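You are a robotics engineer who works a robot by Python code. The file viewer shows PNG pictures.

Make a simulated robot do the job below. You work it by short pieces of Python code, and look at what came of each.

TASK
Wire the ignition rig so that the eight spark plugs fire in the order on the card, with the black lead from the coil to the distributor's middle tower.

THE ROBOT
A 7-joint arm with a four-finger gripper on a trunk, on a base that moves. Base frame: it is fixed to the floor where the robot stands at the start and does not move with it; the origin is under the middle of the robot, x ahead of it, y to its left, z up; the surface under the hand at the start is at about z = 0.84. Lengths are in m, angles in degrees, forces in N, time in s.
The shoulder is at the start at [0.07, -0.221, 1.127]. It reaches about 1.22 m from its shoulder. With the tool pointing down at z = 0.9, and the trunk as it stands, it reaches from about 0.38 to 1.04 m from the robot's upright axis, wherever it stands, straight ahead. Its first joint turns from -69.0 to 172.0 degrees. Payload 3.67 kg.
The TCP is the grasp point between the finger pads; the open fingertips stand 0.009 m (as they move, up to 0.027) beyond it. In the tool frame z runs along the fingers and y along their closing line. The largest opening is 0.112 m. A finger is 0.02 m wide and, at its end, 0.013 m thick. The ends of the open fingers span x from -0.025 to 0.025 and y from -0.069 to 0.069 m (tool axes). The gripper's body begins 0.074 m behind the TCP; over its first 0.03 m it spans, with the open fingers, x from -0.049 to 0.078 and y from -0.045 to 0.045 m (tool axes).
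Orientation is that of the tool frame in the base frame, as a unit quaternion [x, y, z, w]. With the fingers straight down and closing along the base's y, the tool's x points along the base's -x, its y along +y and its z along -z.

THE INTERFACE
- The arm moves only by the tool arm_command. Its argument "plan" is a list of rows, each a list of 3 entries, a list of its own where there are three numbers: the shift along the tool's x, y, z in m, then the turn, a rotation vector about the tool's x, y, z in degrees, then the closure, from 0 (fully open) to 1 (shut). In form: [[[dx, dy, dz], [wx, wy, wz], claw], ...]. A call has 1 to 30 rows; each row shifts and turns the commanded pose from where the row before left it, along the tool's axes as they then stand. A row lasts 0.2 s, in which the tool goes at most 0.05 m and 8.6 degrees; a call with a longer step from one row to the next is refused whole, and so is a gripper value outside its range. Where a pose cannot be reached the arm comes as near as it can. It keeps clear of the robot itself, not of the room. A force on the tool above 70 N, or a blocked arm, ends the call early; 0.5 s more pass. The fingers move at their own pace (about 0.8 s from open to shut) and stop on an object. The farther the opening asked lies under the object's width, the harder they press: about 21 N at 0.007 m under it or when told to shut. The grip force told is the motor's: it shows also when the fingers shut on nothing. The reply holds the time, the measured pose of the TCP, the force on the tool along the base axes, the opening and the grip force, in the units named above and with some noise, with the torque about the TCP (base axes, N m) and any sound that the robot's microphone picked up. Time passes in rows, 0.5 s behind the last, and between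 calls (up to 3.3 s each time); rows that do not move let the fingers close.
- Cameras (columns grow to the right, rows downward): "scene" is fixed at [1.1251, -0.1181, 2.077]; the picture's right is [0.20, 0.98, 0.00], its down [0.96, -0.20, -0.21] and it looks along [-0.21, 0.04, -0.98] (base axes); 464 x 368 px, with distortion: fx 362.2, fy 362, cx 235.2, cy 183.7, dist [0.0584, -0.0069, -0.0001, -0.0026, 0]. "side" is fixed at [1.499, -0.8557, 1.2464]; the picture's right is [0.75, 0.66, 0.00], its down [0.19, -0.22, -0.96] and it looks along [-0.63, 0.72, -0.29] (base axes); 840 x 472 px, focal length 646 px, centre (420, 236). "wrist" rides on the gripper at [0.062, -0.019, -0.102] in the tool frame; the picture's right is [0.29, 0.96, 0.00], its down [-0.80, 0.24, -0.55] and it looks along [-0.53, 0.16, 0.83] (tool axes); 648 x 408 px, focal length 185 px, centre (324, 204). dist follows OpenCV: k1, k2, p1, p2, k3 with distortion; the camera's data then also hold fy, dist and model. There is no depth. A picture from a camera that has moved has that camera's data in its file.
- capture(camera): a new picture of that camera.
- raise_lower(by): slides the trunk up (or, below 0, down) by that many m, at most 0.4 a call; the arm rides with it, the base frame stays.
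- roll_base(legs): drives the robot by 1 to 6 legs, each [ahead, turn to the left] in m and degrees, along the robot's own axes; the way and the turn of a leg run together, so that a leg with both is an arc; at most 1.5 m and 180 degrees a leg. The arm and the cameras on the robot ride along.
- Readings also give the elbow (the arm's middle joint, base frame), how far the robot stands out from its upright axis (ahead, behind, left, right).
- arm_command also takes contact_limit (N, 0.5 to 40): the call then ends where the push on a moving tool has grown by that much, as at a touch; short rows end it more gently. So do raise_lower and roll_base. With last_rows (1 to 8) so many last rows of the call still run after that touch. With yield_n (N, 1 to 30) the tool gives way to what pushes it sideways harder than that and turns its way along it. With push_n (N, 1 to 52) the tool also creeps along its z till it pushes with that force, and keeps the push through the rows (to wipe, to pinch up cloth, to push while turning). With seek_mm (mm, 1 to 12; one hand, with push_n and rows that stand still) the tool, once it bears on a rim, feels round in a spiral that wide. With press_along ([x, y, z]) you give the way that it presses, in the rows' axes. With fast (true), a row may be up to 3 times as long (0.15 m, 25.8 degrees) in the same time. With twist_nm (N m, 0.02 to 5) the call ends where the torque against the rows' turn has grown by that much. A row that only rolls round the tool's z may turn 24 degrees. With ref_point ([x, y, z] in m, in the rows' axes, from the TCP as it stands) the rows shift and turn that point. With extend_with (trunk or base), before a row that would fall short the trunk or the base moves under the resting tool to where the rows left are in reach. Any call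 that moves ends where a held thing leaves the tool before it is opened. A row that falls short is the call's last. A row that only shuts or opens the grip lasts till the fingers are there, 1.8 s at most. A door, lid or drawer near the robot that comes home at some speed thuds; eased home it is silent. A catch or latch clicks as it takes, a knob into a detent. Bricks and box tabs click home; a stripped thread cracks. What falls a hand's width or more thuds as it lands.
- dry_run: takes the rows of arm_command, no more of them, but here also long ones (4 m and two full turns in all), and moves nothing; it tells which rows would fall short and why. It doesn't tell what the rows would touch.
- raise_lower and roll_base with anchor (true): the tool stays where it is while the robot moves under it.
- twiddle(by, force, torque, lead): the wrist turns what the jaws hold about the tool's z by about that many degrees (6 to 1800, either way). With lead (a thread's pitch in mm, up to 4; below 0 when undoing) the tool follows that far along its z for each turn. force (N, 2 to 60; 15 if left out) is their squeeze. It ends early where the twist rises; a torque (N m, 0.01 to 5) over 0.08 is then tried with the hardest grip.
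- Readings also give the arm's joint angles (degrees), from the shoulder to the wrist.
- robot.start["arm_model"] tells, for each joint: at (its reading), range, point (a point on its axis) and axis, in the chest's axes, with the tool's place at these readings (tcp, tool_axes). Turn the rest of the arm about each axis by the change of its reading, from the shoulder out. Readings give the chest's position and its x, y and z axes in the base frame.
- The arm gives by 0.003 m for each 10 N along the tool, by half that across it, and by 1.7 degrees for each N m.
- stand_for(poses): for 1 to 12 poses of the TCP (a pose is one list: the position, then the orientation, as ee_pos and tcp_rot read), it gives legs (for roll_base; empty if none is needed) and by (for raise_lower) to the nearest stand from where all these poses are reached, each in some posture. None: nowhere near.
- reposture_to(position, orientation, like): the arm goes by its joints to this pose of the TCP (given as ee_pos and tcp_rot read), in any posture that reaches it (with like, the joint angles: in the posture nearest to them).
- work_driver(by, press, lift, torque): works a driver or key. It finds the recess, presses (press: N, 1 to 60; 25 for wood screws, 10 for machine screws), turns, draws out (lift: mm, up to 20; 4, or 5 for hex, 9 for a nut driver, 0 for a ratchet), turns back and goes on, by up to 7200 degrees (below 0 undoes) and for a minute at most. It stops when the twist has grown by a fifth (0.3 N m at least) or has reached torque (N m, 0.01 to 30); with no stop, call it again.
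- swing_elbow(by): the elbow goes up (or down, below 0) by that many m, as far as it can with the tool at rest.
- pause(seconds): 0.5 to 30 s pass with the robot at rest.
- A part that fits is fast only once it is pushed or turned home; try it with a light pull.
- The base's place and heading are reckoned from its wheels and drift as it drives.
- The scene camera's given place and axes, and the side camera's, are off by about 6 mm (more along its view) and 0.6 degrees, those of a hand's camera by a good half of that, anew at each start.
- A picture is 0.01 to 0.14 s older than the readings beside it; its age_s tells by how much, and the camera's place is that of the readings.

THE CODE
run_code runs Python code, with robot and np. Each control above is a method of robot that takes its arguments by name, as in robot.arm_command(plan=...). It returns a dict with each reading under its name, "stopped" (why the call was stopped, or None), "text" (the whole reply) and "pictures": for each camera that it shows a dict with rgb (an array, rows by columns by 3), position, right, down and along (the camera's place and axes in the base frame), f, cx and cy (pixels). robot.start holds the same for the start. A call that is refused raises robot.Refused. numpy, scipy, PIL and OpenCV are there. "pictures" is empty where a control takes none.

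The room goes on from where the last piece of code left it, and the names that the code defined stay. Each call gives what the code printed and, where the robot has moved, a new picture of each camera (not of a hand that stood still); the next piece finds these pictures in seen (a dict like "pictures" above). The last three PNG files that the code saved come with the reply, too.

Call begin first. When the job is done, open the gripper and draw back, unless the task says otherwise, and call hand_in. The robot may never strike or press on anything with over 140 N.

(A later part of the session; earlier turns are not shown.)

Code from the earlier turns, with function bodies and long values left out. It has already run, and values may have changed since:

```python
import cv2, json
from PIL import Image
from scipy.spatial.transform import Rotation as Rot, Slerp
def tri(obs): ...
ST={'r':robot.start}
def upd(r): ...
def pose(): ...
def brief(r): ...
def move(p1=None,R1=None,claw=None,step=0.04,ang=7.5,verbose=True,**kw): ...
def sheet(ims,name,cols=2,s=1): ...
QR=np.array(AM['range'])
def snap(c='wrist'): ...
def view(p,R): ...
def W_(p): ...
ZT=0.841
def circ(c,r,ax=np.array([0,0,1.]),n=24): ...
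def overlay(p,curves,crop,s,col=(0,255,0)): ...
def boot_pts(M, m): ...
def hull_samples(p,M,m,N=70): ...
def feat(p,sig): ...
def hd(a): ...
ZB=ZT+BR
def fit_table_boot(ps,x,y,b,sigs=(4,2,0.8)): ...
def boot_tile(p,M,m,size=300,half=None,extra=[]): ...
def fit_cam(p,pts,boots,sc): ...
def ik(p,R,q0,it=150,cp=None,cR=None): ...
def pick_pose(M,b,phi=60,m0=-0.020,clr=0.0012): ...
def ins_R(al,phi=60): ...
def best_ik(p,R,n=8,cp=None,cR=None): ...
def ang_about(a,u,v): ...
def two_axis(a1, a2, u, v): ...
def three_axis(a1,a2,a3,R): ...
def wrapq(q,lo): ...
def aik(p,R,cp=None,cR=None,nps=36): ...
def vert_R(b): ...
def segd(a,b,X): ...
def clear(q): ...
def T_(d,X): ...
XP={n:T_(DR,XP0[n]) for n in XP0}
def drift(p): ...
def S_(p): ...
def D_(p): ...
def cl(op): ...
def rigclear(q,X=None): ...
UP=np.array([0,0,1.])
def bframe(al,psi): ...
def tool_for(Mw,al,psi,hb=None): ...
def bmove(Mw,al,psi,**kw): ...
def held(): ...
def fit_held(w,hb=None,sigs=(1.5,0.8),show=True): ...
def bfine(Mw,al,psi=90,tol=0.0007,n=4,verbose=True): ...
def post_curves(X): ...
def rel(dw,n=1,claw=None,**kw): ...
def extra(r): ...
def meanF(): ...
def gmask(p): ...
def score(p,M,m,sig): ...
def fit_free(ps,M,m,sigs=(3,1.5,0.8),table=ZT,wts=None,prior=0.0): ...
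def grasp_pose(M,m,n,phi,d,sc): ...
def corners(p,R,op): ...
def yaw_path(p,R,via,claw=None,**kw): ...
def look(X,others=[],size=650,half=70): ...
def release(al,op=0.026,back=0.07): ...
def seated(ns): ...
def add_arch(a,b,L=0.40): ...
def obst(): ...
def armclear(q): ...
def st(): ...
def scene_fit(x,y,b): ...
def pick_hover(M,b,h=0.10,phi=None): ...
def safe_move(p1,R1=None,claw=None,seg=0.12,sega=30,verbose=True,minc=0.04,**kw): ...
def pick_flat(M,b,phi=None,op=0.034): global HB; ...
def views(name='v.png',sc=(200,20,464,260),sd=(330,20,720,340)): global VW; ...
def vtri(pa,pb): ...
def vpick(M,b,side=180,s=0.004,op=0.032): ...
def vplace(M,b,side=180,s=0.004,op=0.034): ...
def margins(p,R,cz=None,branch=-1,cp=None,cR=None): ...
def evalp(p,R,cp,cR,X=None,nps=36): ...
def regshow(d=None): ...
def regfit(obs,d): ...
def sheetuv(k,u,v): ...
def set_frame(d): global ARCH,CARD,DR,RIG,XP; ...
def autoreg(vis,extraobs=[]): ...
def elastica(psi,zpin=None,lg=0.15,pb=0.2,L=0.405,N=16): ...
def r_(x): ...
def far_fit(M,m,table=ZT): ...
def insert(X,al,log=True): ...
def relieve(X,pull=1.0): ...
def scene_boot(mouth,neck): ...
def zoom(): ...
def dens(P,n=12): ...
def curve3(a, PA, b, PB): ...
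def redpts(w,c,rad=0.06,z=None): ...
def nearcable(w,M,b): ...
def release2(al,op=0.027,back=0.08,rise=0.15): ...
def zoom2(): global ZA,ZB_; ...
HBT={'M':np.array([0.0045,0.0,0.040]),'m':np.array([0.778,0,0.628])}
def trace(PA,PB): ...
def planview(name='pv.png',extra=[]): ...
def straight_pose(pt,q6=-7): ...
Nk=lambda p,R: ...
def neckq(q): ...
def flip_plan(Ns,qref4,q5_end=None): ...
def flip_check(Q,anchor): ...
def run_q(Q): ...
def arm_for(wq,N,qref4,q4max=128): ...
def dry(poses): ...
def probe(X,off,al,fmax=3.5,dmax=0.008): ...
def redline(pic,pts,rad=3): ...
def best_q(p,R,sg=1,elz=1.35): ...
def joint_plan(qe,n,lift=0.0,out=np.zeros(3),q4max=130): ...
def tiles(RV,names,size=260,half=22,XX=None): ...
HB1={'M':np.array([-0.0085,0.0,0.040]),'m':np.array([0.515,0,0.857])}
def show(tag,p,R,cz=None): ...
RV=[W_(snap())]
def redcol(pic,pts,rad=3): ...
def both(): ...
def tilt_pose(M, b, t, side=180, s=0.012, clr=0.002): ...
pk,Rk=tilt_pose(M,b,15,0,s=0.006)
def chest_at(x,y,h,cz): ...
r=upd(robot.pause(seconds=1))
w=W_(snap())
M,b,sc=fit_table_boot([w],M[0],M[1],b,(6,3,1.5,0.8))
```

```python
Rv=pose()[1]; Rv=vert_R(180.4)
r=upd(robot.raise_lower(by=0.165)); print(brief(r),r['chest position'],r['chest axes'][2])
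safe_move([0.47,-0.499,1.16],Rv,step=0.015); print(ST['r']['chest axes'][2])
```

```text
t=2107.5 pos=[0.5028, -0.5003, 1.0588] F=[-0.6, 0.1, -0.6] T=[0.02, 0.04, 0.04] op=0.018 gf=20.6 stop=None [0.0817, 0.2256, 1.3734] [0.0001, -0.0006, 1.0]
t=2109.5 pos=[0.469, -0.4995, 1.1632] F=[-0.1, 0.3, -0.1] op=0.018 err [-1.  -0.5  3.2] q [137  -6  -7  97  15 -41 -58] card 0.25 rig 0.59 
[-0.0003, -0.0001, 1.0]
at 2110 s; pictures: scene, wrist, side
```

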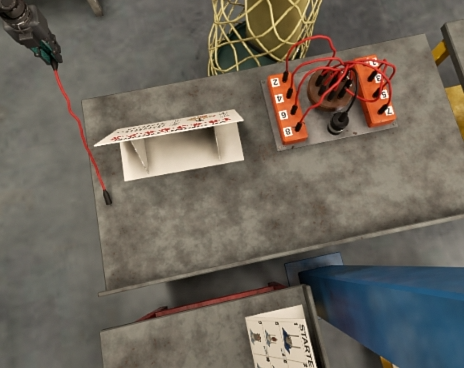

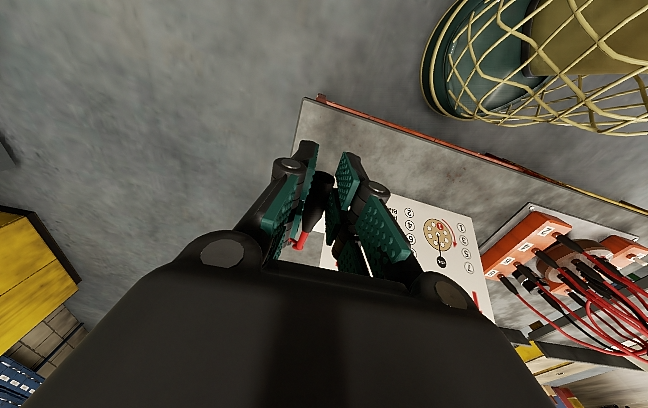

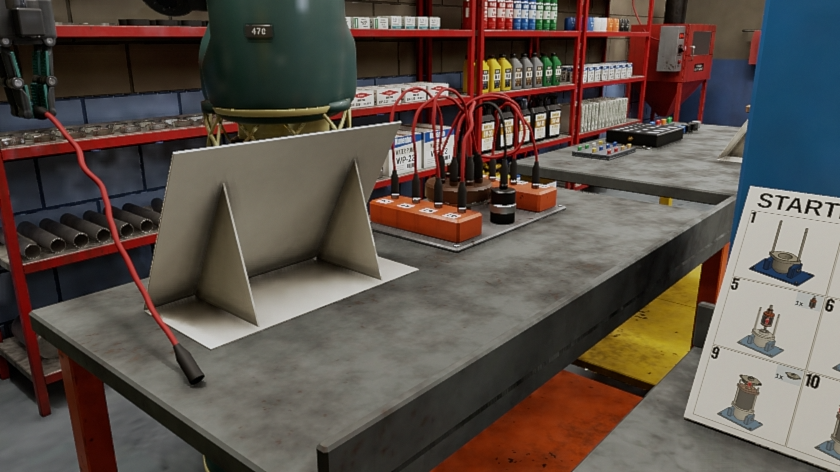

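```python
safe_move([0.45,-0.499,1.28],Rv,step=0.012)
safe_move([0.42,-0.499,1.39],Rv,step=0.012); r=upd(robot.pause(seconds=2)); print(r['chest axes'][2])
```

```text
t=2112.3 pos=[0.4517, -0.497, 1.2778] F=[0.0, 0.2, -0.2] op=0.018 err [ 1.7  2.  -2.2] q [146  -6  -9  98  14 -50 -58] card 0.33 rig 0.59 
t=2114.7 pos=[0.4204, -0.4989, 1.3897] F=[-1.0, -0.6, -0.5] op=0.018 err [ 0.4  0.1 -0.3] q [154  -6 -11  96  12 -60 -59] card 0.43 rig 0.6 
[0.0, -0.0003, 1.0]
at 2117 s; pictures: scene, wrist, side
```

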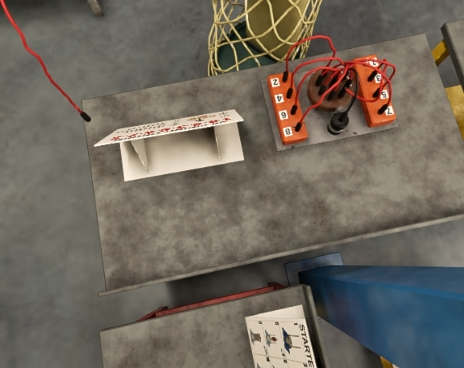

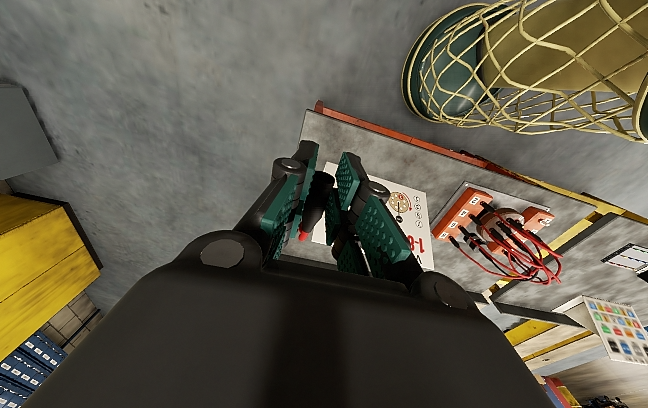

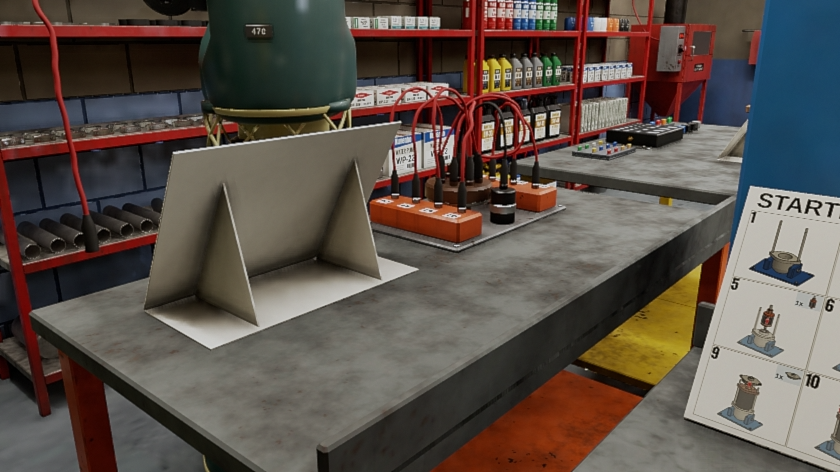

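```python
s=S_(snap('scene')); h=D_(snap('side'))
try: print(tri([(s,88,119),(h,92,252)]))
except Exception as e: print(e)
print(pose()[0],np.round(ST['r']['joint angles']))
for (x,y,hh) in [(0.08,0.22,-45),(-0.04,0.345,-45),(-0.165,0.47,-45),(-0.165,0.47,-15),(-0.165,0.47,11)]:
    cp,cR=chest_at(x,y,hh,1.375)
    for p in ([0.38,-0.3,1.39],[0.36,-0.1,1.39],[0.34,0.1,1.39],[0.34,0.3,1.39],[0.34,0.6,1.39]):
        q,e,_=ik(np.array(p),Rv,ST['r']['joint angles'],200,cp,cR)
        print((x,y,hh),p,np.round(q).astype(int),round(e,3))
```

```text
(array([ 0.5719, -0.5073,  0.9527]), [0.003, 0.003])
[ 0.4204 -0.4989  1.3893] [154.  -6. -11.  96.  12. -60. -59.]
(0.08, 0.22, -45) [0.38, -0.3, 1.39] [170 -23  -8 119  29 -58 -67] 0.01
(0.08, 0.22, -45) [0.36, -0.1, 1.39] [170  19  43 133 -26 -55  12] 0.0
(0.08, 0.22, -45) [0.34, 0.1, 1.39] [170  11  68 136 -17 -52  33] 0.0
(0.08, 0.22, -45) [0.34, 0.3, 1.39] [170  -3  89 126 -13 -51  51] 0.0
(0.08, 0.22, -45) [0.34, 0.6, 1.39] [170 -23 110 103 -20 -55  74] 0.051
(-0.04, 0.345, -45) [0.38, -0.3, 1.39] [155 -13  -5  96  16 -60 -53] 0.0
(-0.04, 0.345, -45) [0.36, -0.1, 1.39] [169 -10  15 114   8 -53 -33] 0.0
(-0.04, 0.345, -45) [0.34, 0.1, 1.39] [169   3  46 123 -13 -52   8] 0.0
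(-0.04, 0.345, -45) [0.34, 0.3, 1.39] [170  -5  67 120  -9 -52  28] 0.0
(-0.04, 0.345, -45) [0.34, 0.6, 1.39] [170 -23  93  99 -13 -58  54] 0.007
(-0.165, 0.47, -45) [0.38, -0.3, 1.39] [135 -10  -9  63  14 -73 -49] 0.0
(-0.165, 0.47, -45) [0.36, -0.1, 1.39] [153 -20   0  89  20 -64 -45] 0.0
(-0.165, 0.47, -45) [0.34, 0.1, 1.39] [168 -23  18 104  21 -59 -33] 0.0
(-0.165, 0.47, -45) [0.34, 0.3, 1.39] [170 -15  46 107   4 -55   0] 0.0
(-0.165, 0.47, -45) [0.34, 0.6, 1.39] [163 -23  77  94 -14 -61  40] 0.0
(-0.165, 0.47, -15) [0.38, -0.3, 1.39] [148  10 -33  84  10 -64 -53] 0.0
(-0.165, 0.47, -15) [0.36, -0.1, 1.39] [159  -3 -26 107  14 -56 -47] 0.0
(-0.165, 0.47, -15) [0.34, 0.1, 1.39] [170 -17 -12 120  23 -55 -39] 0.0
(-0.165, 0.47, -15) [0.34, 0.3, 1.39] [170 -23   6 116  26 -60 -21] 0.061
(-0.165, 0.47, -15) [0.34, 0.6, 1.39] [170 -15  49 107   3 -55  34] 0.0
(-0.165, 0.47, 11) [0.38, -0.3, 1.39] [164  24 -63  92   4 -61 -57] 0.0
(-0.165, 0.47, 11) [0.36, -0.1, 1.39] [168   7 -55 115   7 -53 -49] 0.0
(-0.165, 0.47, 11) [0.34, 0.1, 1.39] [168 -14 -46 131  23 -54 -49] 0.0
(-0.165, 0.47, 11) [0.34, 0.3, 1.39] [170 -23 -25 131  31 -59 -32] 0.045
(-0.165, 0.47, 11) [0.34, 0.6, 1.39] [170   0  32 120  -7 -52  46] 0.0
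at 2118 s; pictures: scene, wrist, side
```

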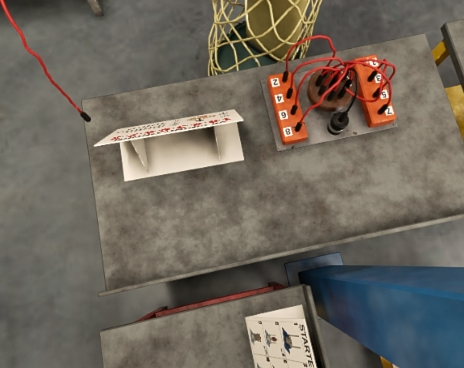

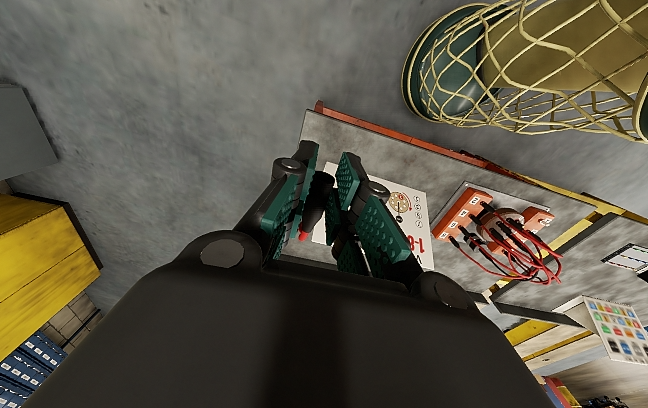

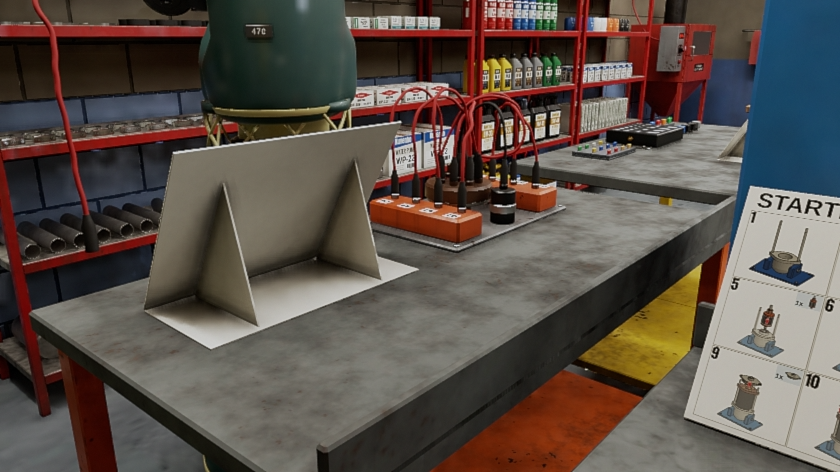

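```python
print(QR, HB1, HBT)
def tiltR(bn,t):  # neck direction azimuth bn, tool x toward mouth, z leaning toward neck by t
    n=hd(bn); f=np.radians(t); z=np.sin(f)*n-np.cos(f)*UP; x=-(np.cos(f)*n+np.sin(f)*UP)
    return Rot.from_matrix(np.stack([x,np.cross(z,x),z],1))
PS={'lay0':(np.array([0.785,0.65,1.30]),tiltR(12,15)),'lay1':(np.array([0.47,0.57,0.87]),tiltR(12,0)),
'pick1':pick_pose(np.array([0.47,0.57,ZB]),192,58,-0.021),'P1':tool_for(XP['P1'],-150,90,HB1),
'vp':(np.array([0.87,0.64,0.87]),vert_R(200)),'vpl':(np.array([0.77,0.72,0.87]),vert_R(-90)),
'pick2a':pick_pose(np.array([0.77,0.72,ZB]),92,39,-0.031),'pick2b':pick_pose(np.array([0.81,0.67,ZB]),-5,39,-0.031),'T0':tool_for(XP['T0'],157,90,HBT)}
for (x,y,hh,cz) in [(-0.165,0.47,11,1.375),(-0.165,0.47,25,1.375),(-0.165,0.47,25,1.25)]:
    cp,cR=chest_at(x,y,hh,cz); print((x,y,hh,cz))
    for k,(p,R) in PS.items():
        A_=[a for a in aik(p,R,cp,cR,72) if a[2][2]>cz+0.02]
        print('  ',k,[[(round(float(a[0])),np.round(a[1]).astype(int).tolist()) for a in A_ if np.sign(a[1][5])==sg][:1] for sg in (-1,1)])
```

```text
[[ -66.  170.]
 [ -23.  147.]
 [-147.  147.]
 [   2.  144.]
 [-164.  164.]
 [-115.  115.]
 [-172.  172.]] {'M': array([-0.0085,  0.    ,  0.04  ]), 'm': array([0.515, 0.   , 0.857])} {'M': array([0.0045, 0.    , 0.04  ]), 'm': array([0.778, 0.   , 0.628])}
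(-0.165, 0.47, 11, 1.375)
   lay0 [[(39, [110, 16, 71, 67, -79, -76, 48])], [(39, [110, 16, 71, 67, 101, 75, -132])]]
   lay1 [[(39, [100, 18, 43, 105, -92, -45, 84])], [(39, [100, 18, 43, 105, 88, 45, -96])]]
   pick1 [[], []]
   P1 [[(21, [104, 45, 43, 123, -142, -44, 86])], [(21, [124, 2, 4, 123, -11, 29, -8])]]
   vp [[], []]
   vpl [[], []]
   pick2a [[], []]
   pick2b [[(18, [97, -5, 28, 68, -110, -38, -65])], [(18, [97, -5, 28, 68, 70, 38, 115])]]
   T0 [[(19, [112, 28, 26, 125, -145, -77, 152])], [(19, [121, -1, 6, 125, 38, 58, -1])]]
(-0.165, 0.47, 25, 1.375)
   lay0 [[(46, [121, 32, 53, 79, -72, -69, 52])], [(44, [121, 32, 53, 79, 108, 69, -128])]]
   lay1 [[(31, [114, 12, 14, 113, -86, -18, 93])], [(31, [114, 12, 14, 113, 94, 18, -87])]]
   pick1 [[(33, [97, 10, 14, 73, -4, -82, 16])], []]
   P1 [[(15, [114, 60, 28, 129, -149, -45, 92])], [(15, [124, 9, -10, 129, -19, 37, 2])]]
   vp [[], []]
   vpl [[(29, [96, 6, 21, 54, -30, -47, -47])], [(14, [96, 6, 21, 54, 150, 47, 133])]]
   pick2a [[(45, [97, 22, 24, 65, 24, -31, 73])], [(35, [100, 12, 6, 65, -126, 38, -122])]]
   pick2b [[(41, [97, 18, 35, 79, -123, -47, -61])], [(41, [97, 18, 35, 79, 57, 47, 119])]]
   T0 [[(12, [118, 41, 14, 132, -148, -79, 157])], [(12, [120, 6, -7, 132, 33, 58, 11])]]
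(-0.165, 0.47, 25, 1.25)
   lay0 [[(40, [130, 28, 50, 73, -62, -74, 45])], [(38, [127, 30, 55, 73, 113, 77, -134])]]
   lay1 [[(24, [129, 5, 9, 120, -45, -14, 59])], [(24, [129, 5, 9, 120, 135, 14, -121])]]
   pick1 [[(30, [110, 8, 9, 83, 1, -85, 14])], [(17, [96, 33, 50, 83, 147, 93, -137])]]
   P1 [[(9, [144, 35, 2, 135, -152, -27, 118])], [(9, [141, 9, -11, 135, -24, 26, 5])]]
   vp [[(42, [96, 19, 44, 45, -52, -65, 20])], [(12, [96, 19, 44, 45, 128, 65, -160])]]
   vpl [[(44, [97, 21, 54, 62, -67, -64, -31])], [(30, [104, 14, 35, 62, 133, 55, 142])]]
   pick2a [[(58, [99, 35, 47, 74, -25, -33, 110])], [(34, [112, 12, 5, 74, -130, 39, -117])]]
   pick2b [[(46, [106, 23, 40, 87, -118, -53, -68])], [(53, [97, 30, 55, 87, 55, 62, 105])]]
   T0 [[(6, [139, 24, 0, 138, -139, -63, 164])], [(6, [138, 6, -8, 138, 37, 51, 2])]]
at 2118 s; pictures: none, as the robot has not moved
```

```python
r=upd(robot.roll_base(legs=[[-0.35,0]],contact_limit=10)); print(brief(r),r['robot x, y, heading'],extra(r))
p,R=pose(); q=ST['r']['joint angles']
x,y,hh=r['robot x, y, heading']; B0=np.array([x,y,0])
tgt=B0+hd(hh+4)*0.50+[0,0,1.39]; Rt=tiltR(hh-7,0)
WP=[((p+tgt)/2,Slerp([0,1],Rot.concatenate([R,Rt]))(0.5)),(tgt,Rt)]
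for p_,R_ in WP:
    q,e,_=ik(p_,R_,q); print(p_,np.round(q),e); show('  ',p_,R_)
dry(WP)
```

```text
t=2125.2 pos=[0.1759, -0.2545, 1.3882] F=[-0.7, -0.3, 0.2] T=[0.02, 0.07, -0.01] op=0.018 gf=20.6 stop=None [-0.161, 0.4695, -45.3] []
[ 0.1953 -0.0575  1.3891] [167. -22.  -5. 113.  27. -58. -34.] 0.00013931616376199982
   [[(31, [137, 39, 61, 113, -56, -81, 42])], [(31, [137, 39, 61, 113, 124, 81, -138])]]
[0.2146 0.1395 1.39  ] [170.   2.  35. 121.  -9. -52.  47.] 1.8443476830081274e-06
   [[(23, [146, 23, 62, 121, -45, -68, 82])], [(23, [146, 23, 62, 121, 135, 68, -98])]]
every row is in reach
at 2126 s; pictures: scene, wrist, side
```

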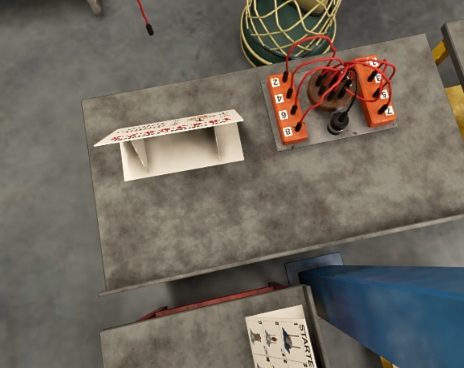

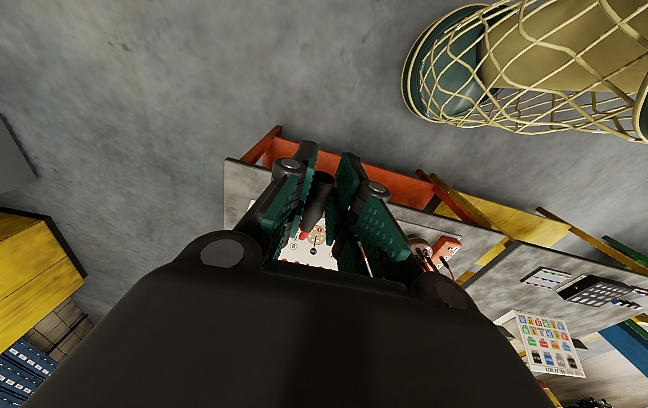

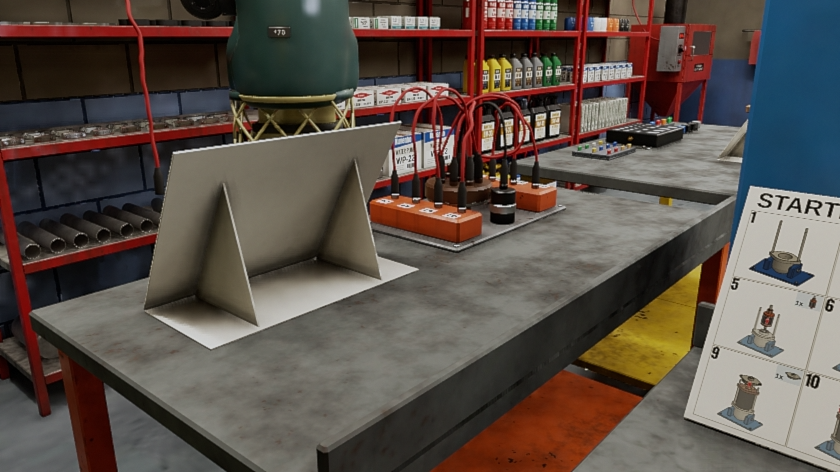

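```python
tgt=B0+hd(hh+5)*0.47+[0,0,1.43]
safe_move(WP[0][0]+[0,0,0.02],WP[0][1],step=0.02,ang=4)
safe_move(tgt,Rt,step=0.02,ang=4); r=upd(robot.pause(seconds=2)); print(r['stands out'],r['elbow'])
```

```text
t=2131.4 pos=[0.1928, -0.0592, 1.4099] F=[0.4, 0.0, -0.6] op=0.0184 err [-2.5 -1.7  0.8] q [169 -11   4 112  12 -57 -20] card 0.62 rig 0.55 
t=2134.9 pos=[0.2023, 0.1657, 1.4307] F=[0.2, 0.1, -1.1] op=0.0184 err [4.8 0.2 0.7] q [170   8  42 121 -15 -58  57] card 0.65 rig 0.49 
[0.539, 0.28, 0.3, 0.363] [-0.2233, 0.1439, 1.8781]
at 2137 s; pictures: scene, wrist, side
```

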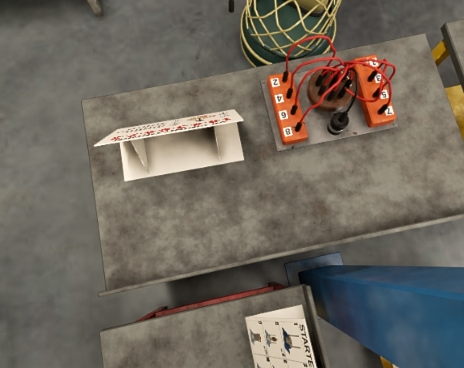

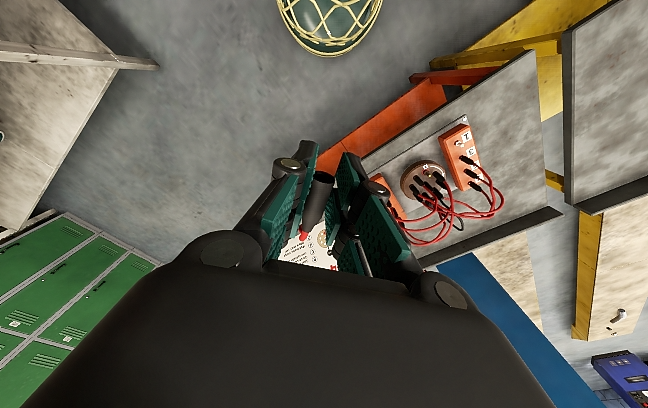

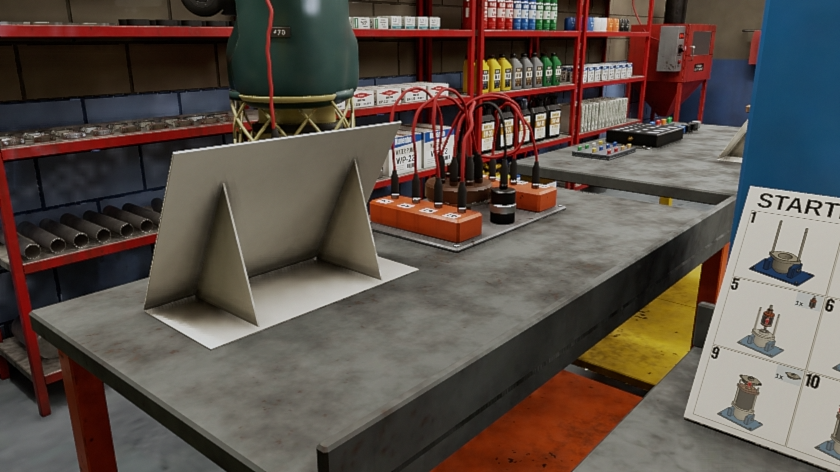

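```python
r=upd(robot.roll_base(legs=[[0,64]],contact_limit=10)); print(brief(r),r['robot x, y, heading'],extra(r))
r=upd(robot.pause(seconds=2))
```

```text
t=2149.7 pos=[0.2694, 0.6652, 1.4311] F=[0.0, 0.1, -1.1] T=[-0.04, 0.05, 0.03] op=0.0181 gf=20.9 stop=None [-0.1594, 0.4689, 18.9] []
at 2152 s; pictures: scene, wrist, side
```

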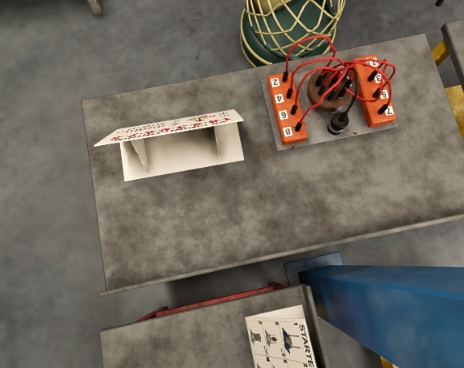

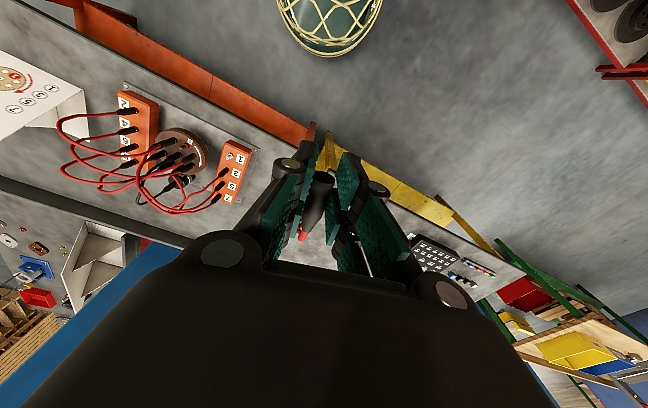

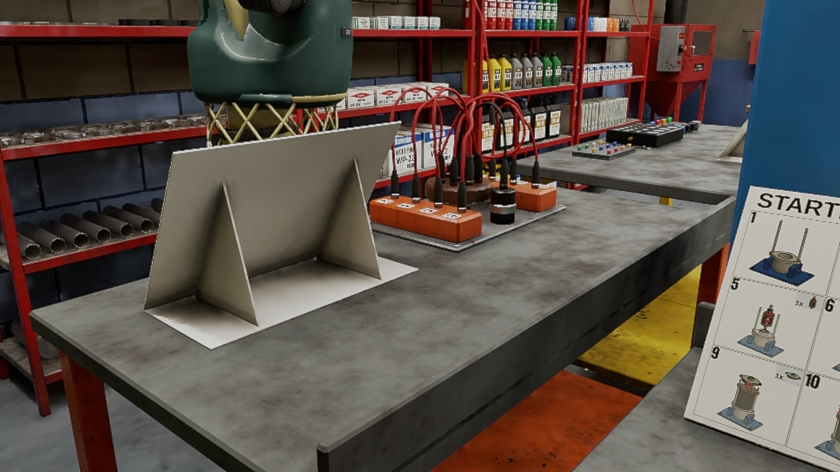

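```python
safe_move([0.45,0.63,1.38],tiltR(8,0),step=0.02,ang=4)
safe_move([0.60,0.625,1.35],tiltR(8,5),step=0.02,ang=4); upd(robot.pause(seconds=2))
w=W_(snap()); tiles([w],['P1','T0','P2','P7'],size=320,half=30)
print([(np.round(q['tp'],3),np.round(q['tR'].as_matrix()[:,2],2),np.round(q['tR'].as_matrix()[:,0],2)) for q in RV])
```

```text
t=2158.4 pos=[0.4502, 0.6288, 1.3826] F=[-0.1, 0.1, -0.3] op=0.0181 err [ 0.2 -1.2  2.6] q [154  17  36 110 -33 -61  57] card 0.74 rig 0.45 
t=2161.2 pos=[0.5977, 0.6211, 1.3502] F=[0.1, -0.6, -0.7] op=0.0181 err [-2.3 -3.9  0.2] q [145  17  32  97 -39 -59  51] card 0.68 rig 0.38 
[(array([0.516, 0.096, 1.006]), array([ 0.08, -0.48, -0.87]), array([-0.15,  0.86, -0.49])), (array([0.523, 0.154, 0.996]), array([ 0.16, -0.49, -0.86]), array([-0.27,  0.81, -0.52]))]
at 2164 s; pictures: scene, wrist, side, t.png
```

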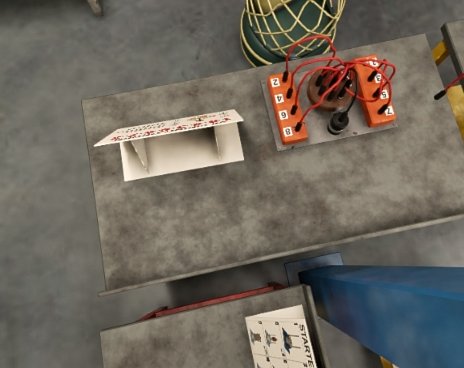

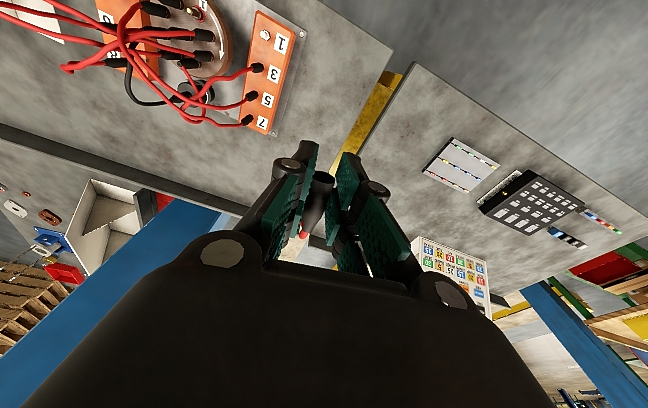

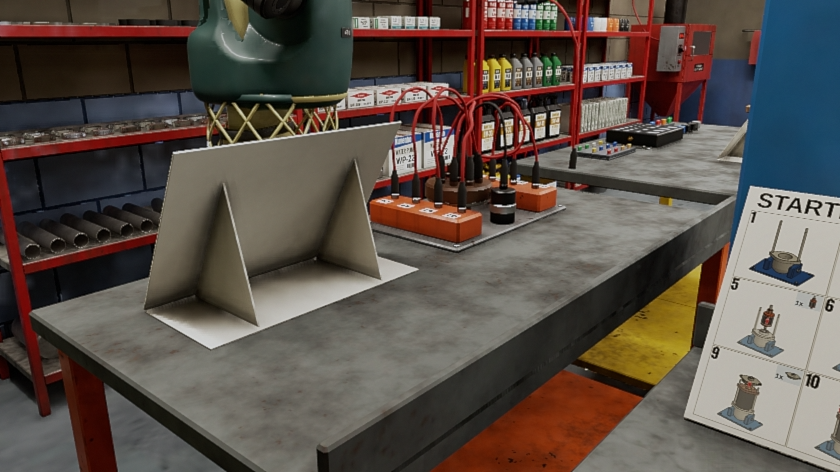

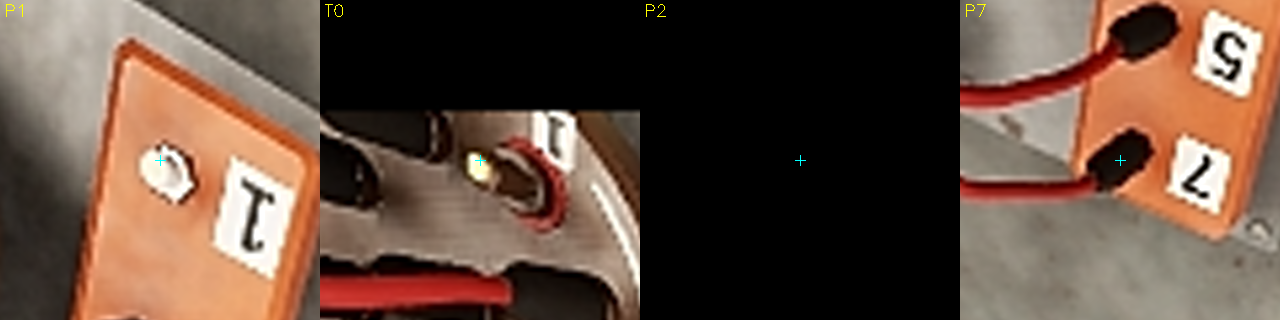

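```python
s=S_(snap('scene')); h=D_(snap('side')); L,e=tri([(s,435.5,98),(h,572,168)]); print(L,e,L-pose()[0])
off=L-pose()[0]
tip=np.array([0.955,0.655,0.875]); P_=tip-off; print(P_)
q,e,_=ik(P_,tiltR(8,5),ST['r']['joint angles']); print(np.round(q),e); dry([(P_,tiltR(8,5))])
```

```text
[0.7343 0.6451 0.9206] [0.0002, 0.0002] [ 0.1361  0.0237 -0.4296]
[0.8189 0.6313 1.3046]
[123.  13.  33.  59. -38. -70.  33.] 1.8881239054288806e-05
every row is in reach
at 2169 s; pictures: scene, wrist, side
```

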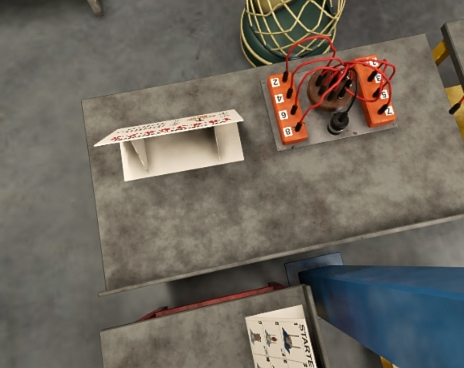

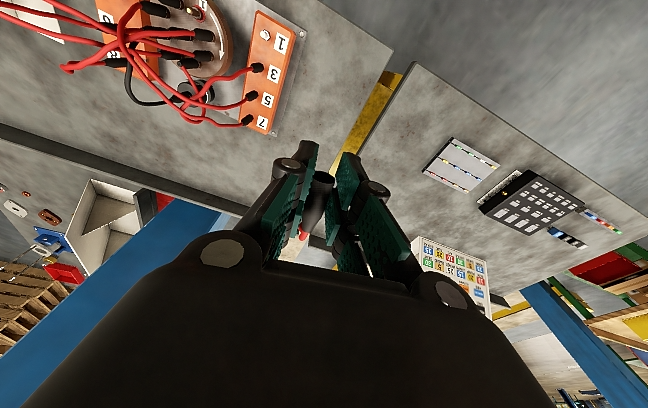

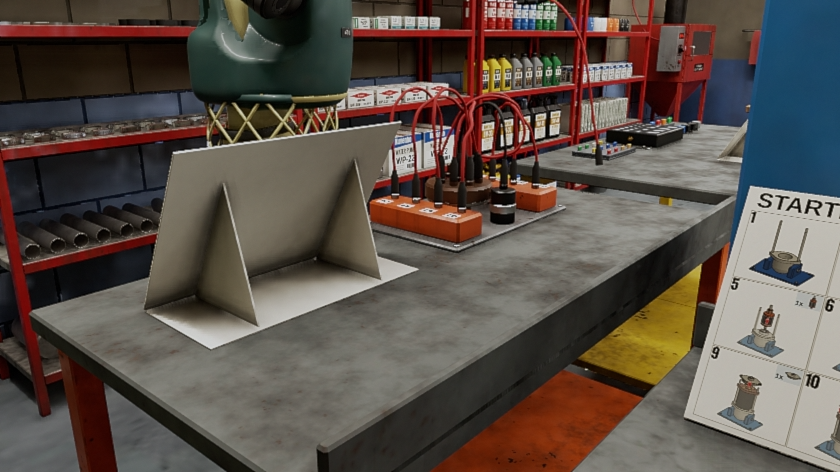

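```python
upd(robot.pause(seconds=20))
t=[]
for i in range(8):
    s=S_(snap('scene')); h=D_(snap('side'))
    t.append(np.vstack([cv2.resize(np.ascontiguousarray(s['rgb'][70:130,414:464]),None,fx=4,fy=4,interpolation=cv2.INTER_CUBIC),cv2.resize(np.ascontiguousarray(h['rgb'][110:190,545:645]),None,fx=2,fy=2,interpolation=cv2.INTER_CUBIC)]))
Image.fromarray(np.hstack(t)).save('a.png')
```

```text
at 2200 s; pictures: scene, wrist, side, a.png
```

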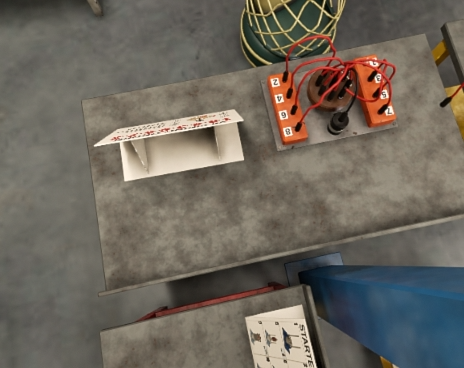

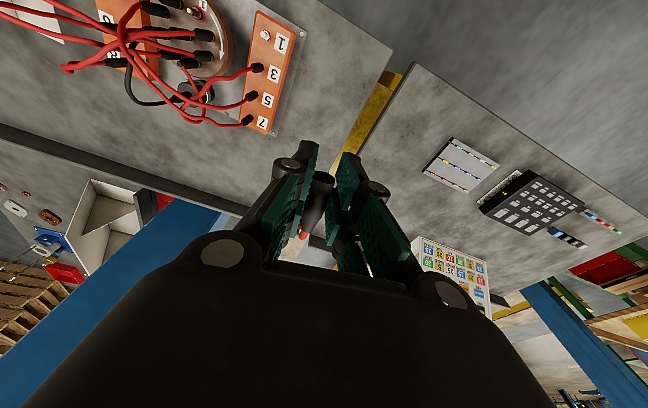

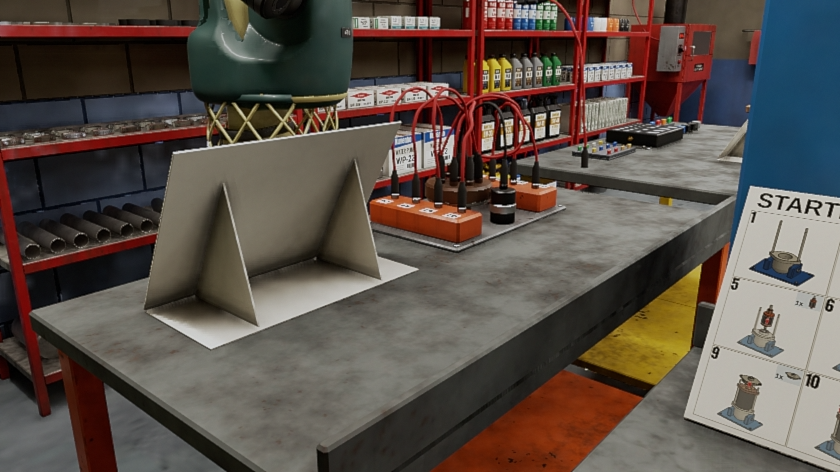

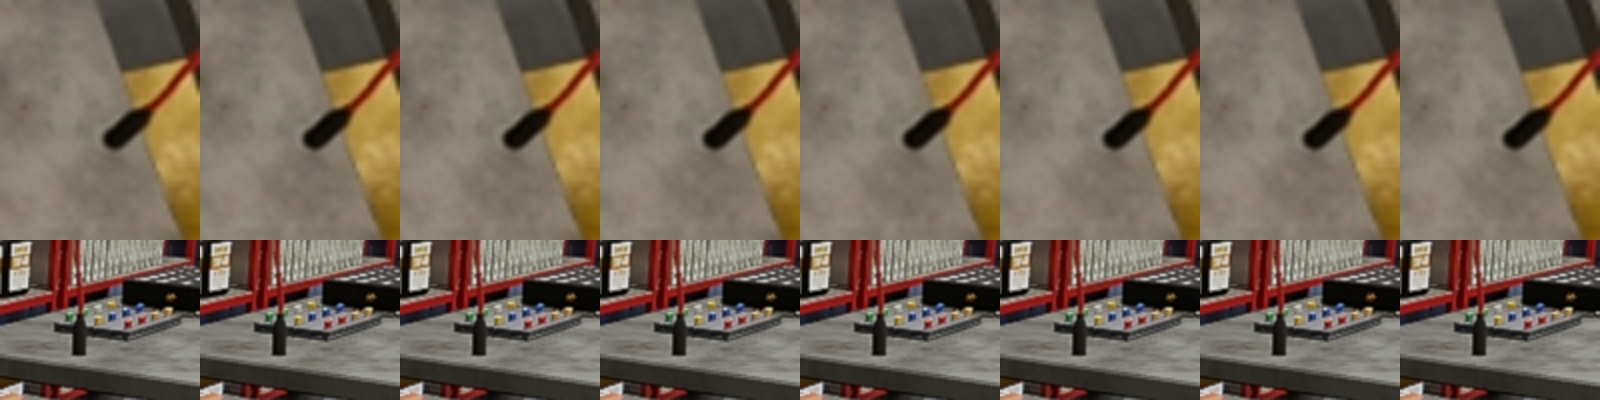

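```python
L,e=tri([(s,442,105),(h,584.5,167)]); off=L-pose()[0]; print(L,e,off)
tip=np.array([0.965,0.655,0.872]); P_=tip-off; print(P_)
move(P_,tiltR(8,5),step=0.009); r=upd(robot.pause(seconds=20)); print(r['chest axes'][2],np.round(r['joint angles']))
```

```text
[0.7649 0.6539 0.926 ] [0.0001, 0.0001] [ 0.1667  0.0325 -0.4243]
[0.7983 0.6225 1.2963]
t=2205.9 pos=[0.7976, 0.6241, 1.2961] F=[1.0, -1.3, -0.7] T=[-0.01, 0.05, -0.01] op=0.0181 gf=20.3 stop=None err [-0.7  1.6 -0.2] 0.32
[0.0004, -0.0002, 1.0] [126.  14.  33.  66. -40. -67.  36.]
at 2226 s; pictures: scene, wrist, side
```

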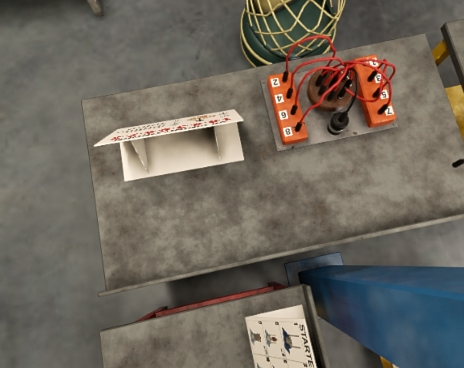

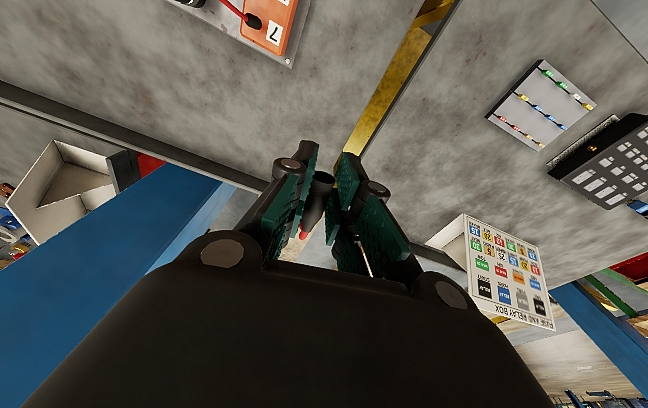

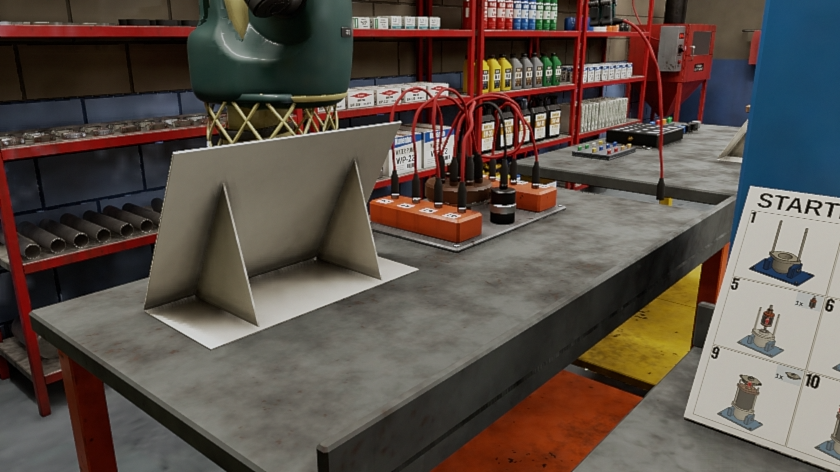

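```python
tip0=np.array([0.965,0.655,ZT]); u=hd(187)
def layp(th,ch): return tip0+u*ch*np.cos(np.radians(th))+UP*(ch*np.sin(np.radians(th))+0.019)
p=pose()[0]
move(p+[0,0,-0.032],tiltR(8,5),step=0.008)
for th,ch,t in [(63,0.445,4),(56,0.455,3),(48,0.465,2),(38,0.478,0)]:
    move(layp(th,ch),tiltR(7,t),step=0.012,verbose=False)
print(brief(ST['r']),np.round(ST['r']['joint angles']))
```

```text
t=2227.4 pos=[0.7969, 0.625, 1.265] F=[-0.3, 0.4, -0.3] T=[0.01, 0.03, 0.0] op=0.0181 gf=20.9 stop=None err [ 0.  -0.3  0.4] 0.3
t=2233.9 pos=[0.5911, 0.6088, 1.1536] F=[-0.1, 0.3, 0.7] T=[0.0, 0.01, -0.03] op=0.0181 gf=20.3 stop=None [132.  15.  27. 101. -43. -46.  54.]
at 2234 s; pictures: scene, wrist, side
```

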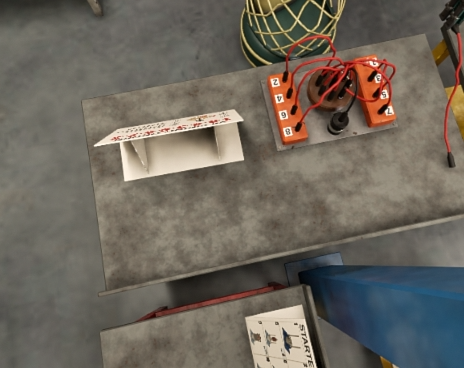

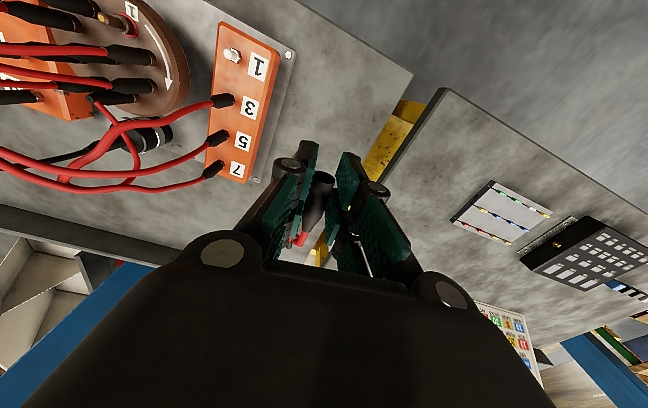

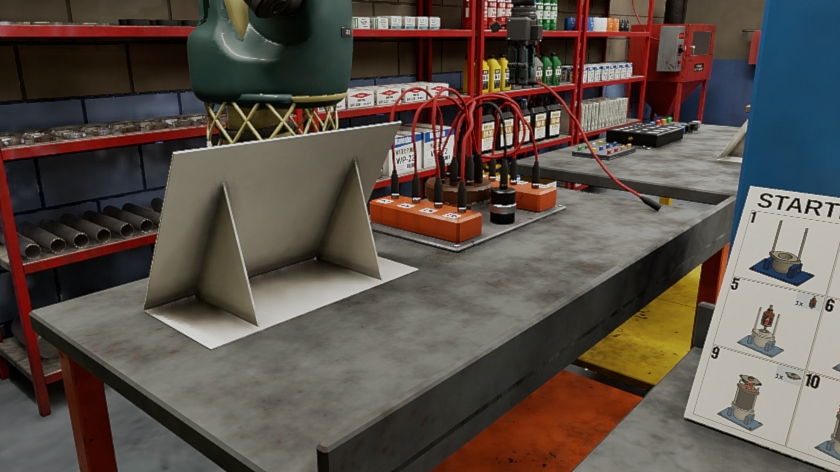

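```python
for th,ch in [(27,0.488),(16,0.495),(7,0.497)]:
    safe_move(layp(th,ch),tiltR(7,0),step=0.015)
Mt=tip0+u*0.503; Mt[2]=ZB
M,b=vplace(Mt,187,side=0,s=0.004)
```

```text
t=2236.0 pos=[0.5351, 0.6026, 1.0829] F=[0.5, -0.4, -0.6] op=0.0181 err [1.7 0.6 1.4] q [131  11  24 108 -46 -36  61] card 0.6 rig 0.19 
t=2237.9 pos=[0.4923, 0.5966, 0.9947] F=[0.8, -0.6, -0.7] op=0.0181 err [-0.4 -0.4 -1.7] q [125   5  19 112 -51 -25  68] card 0.6 rig 0.17 
t=2239.8 pos=[0.476, 0.5943, 0.9228] F=[1.0, -0.7, -0.4] op=0.0181 err [ 0.6 -0.6  2.2] q [119   0  15 110 -53 -16  72] card 0.59 rig 0.15 
t=2241.0 pos=[0.4704, 0.5941, 0.8876] F=[0.2, -0.1, -0.8] op=0.0181 err [ 0.7 -0.1 -0.4] q [116  -3  13 109 -53 -13  73] card 0.59 rig 0.13 
t=2243.1 pos=[0.4693, 0.5952, 0.8697] F=[-0.3, 0.7, 1.1] T=[0.0, -0.05, 0.02] op=0.0181 gf=20.4 stop=stopped in row 7: the force on the tool changed by as much as was asked; the commanded pose now lies on the row's line, as far along as the tool got err [-0.4  1.   1.7] 0.42
t=2244.7 pos=[0.4714, 0.5938, 0.8688] F=[0.7, -0.4, 0.0] T=[0.03, -0.01, 0.03] op=0.0334 gf=0.0 stop=None
t=2247.3 pos=[0.4686, 0.5943, 0.9516] F=[-0.7, -0.4, -0.3] op=0.0334 err [-1.1  0.1  1.6] q [123   0  15 113 -51 -17  70] card 0.59 rig 0.17 
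[0.4654 0.5934 0.8505] 186.94058892509406 0.716801667126183
at 2248 s; pictures: scene, wrist, side, b.png
```

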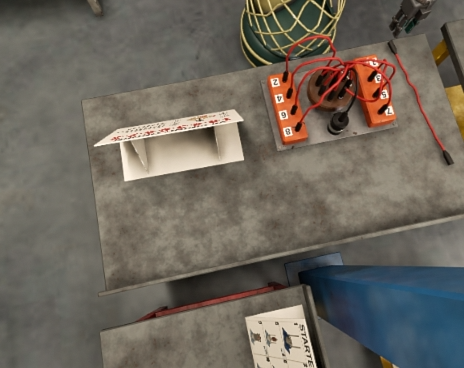

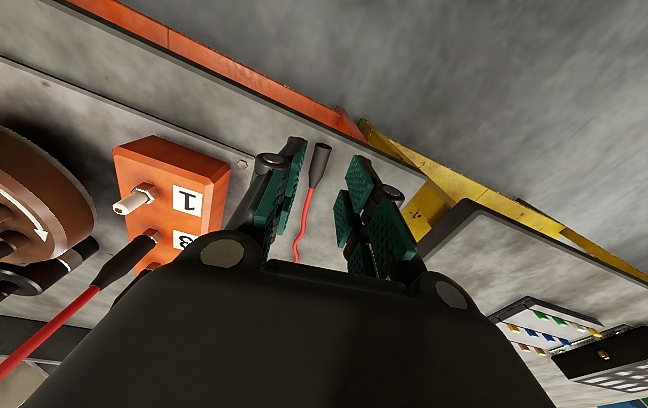

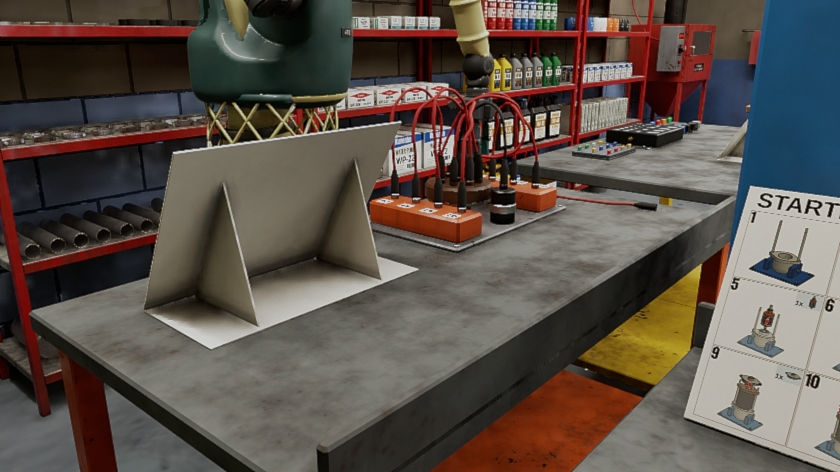

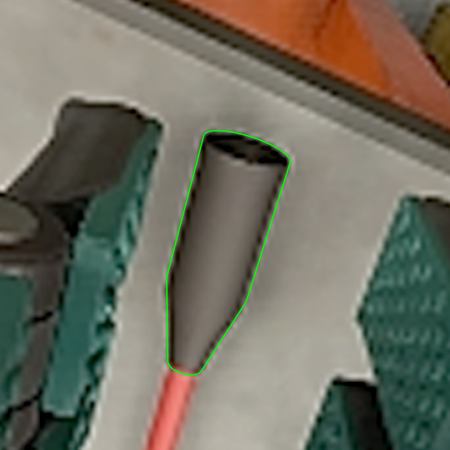

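```python
Mb,bb=M.copy(),b
RV=[]
for P_,R_ in [([0.47,0.56,1.02],tiltR(0,0)),([0.46,0.48,1.01],tiltR(0,5)),([0.455,0.40,1.02],tiltR(-10,10))]:
    safe_move(P_,R_,claw=cl(0.05)); upd(robot.pause(seconds=0.8)); RV.append(W_(snap()))
tiles(RV,['P1','T0'],size=330,half=20)
```

```text
t=2248.7 pos=[0.4702, 0.558, 1.0192] F=[0.9, -0.3, 0.1] op=0.0493 err [ 0.2 -2.  -0.8] q [130   4  15 118 -48 -20  72] card 0.57 rig 0.17 
t=2251.5 pos=[0.4587, 0.4833, 1.0097] F=[0.6, -0.3, -0.3] op=0.0493 err [-1.3  3.3 -0.3] q [133  -2   4 126 -52  -4  75] card 0.51 rig 0.16 
t=2253.9 pos=[0.4551, 0.4012, 1.02] F=[-0.3, -0.1, -1.2] op=0.0493 err [0.1 1.2 0. ] q [134  -8  -8 132 -49   8  79] card 0.45 rig 0.15
at 2255 s; pictures: scene, wrist, side, t.png
```

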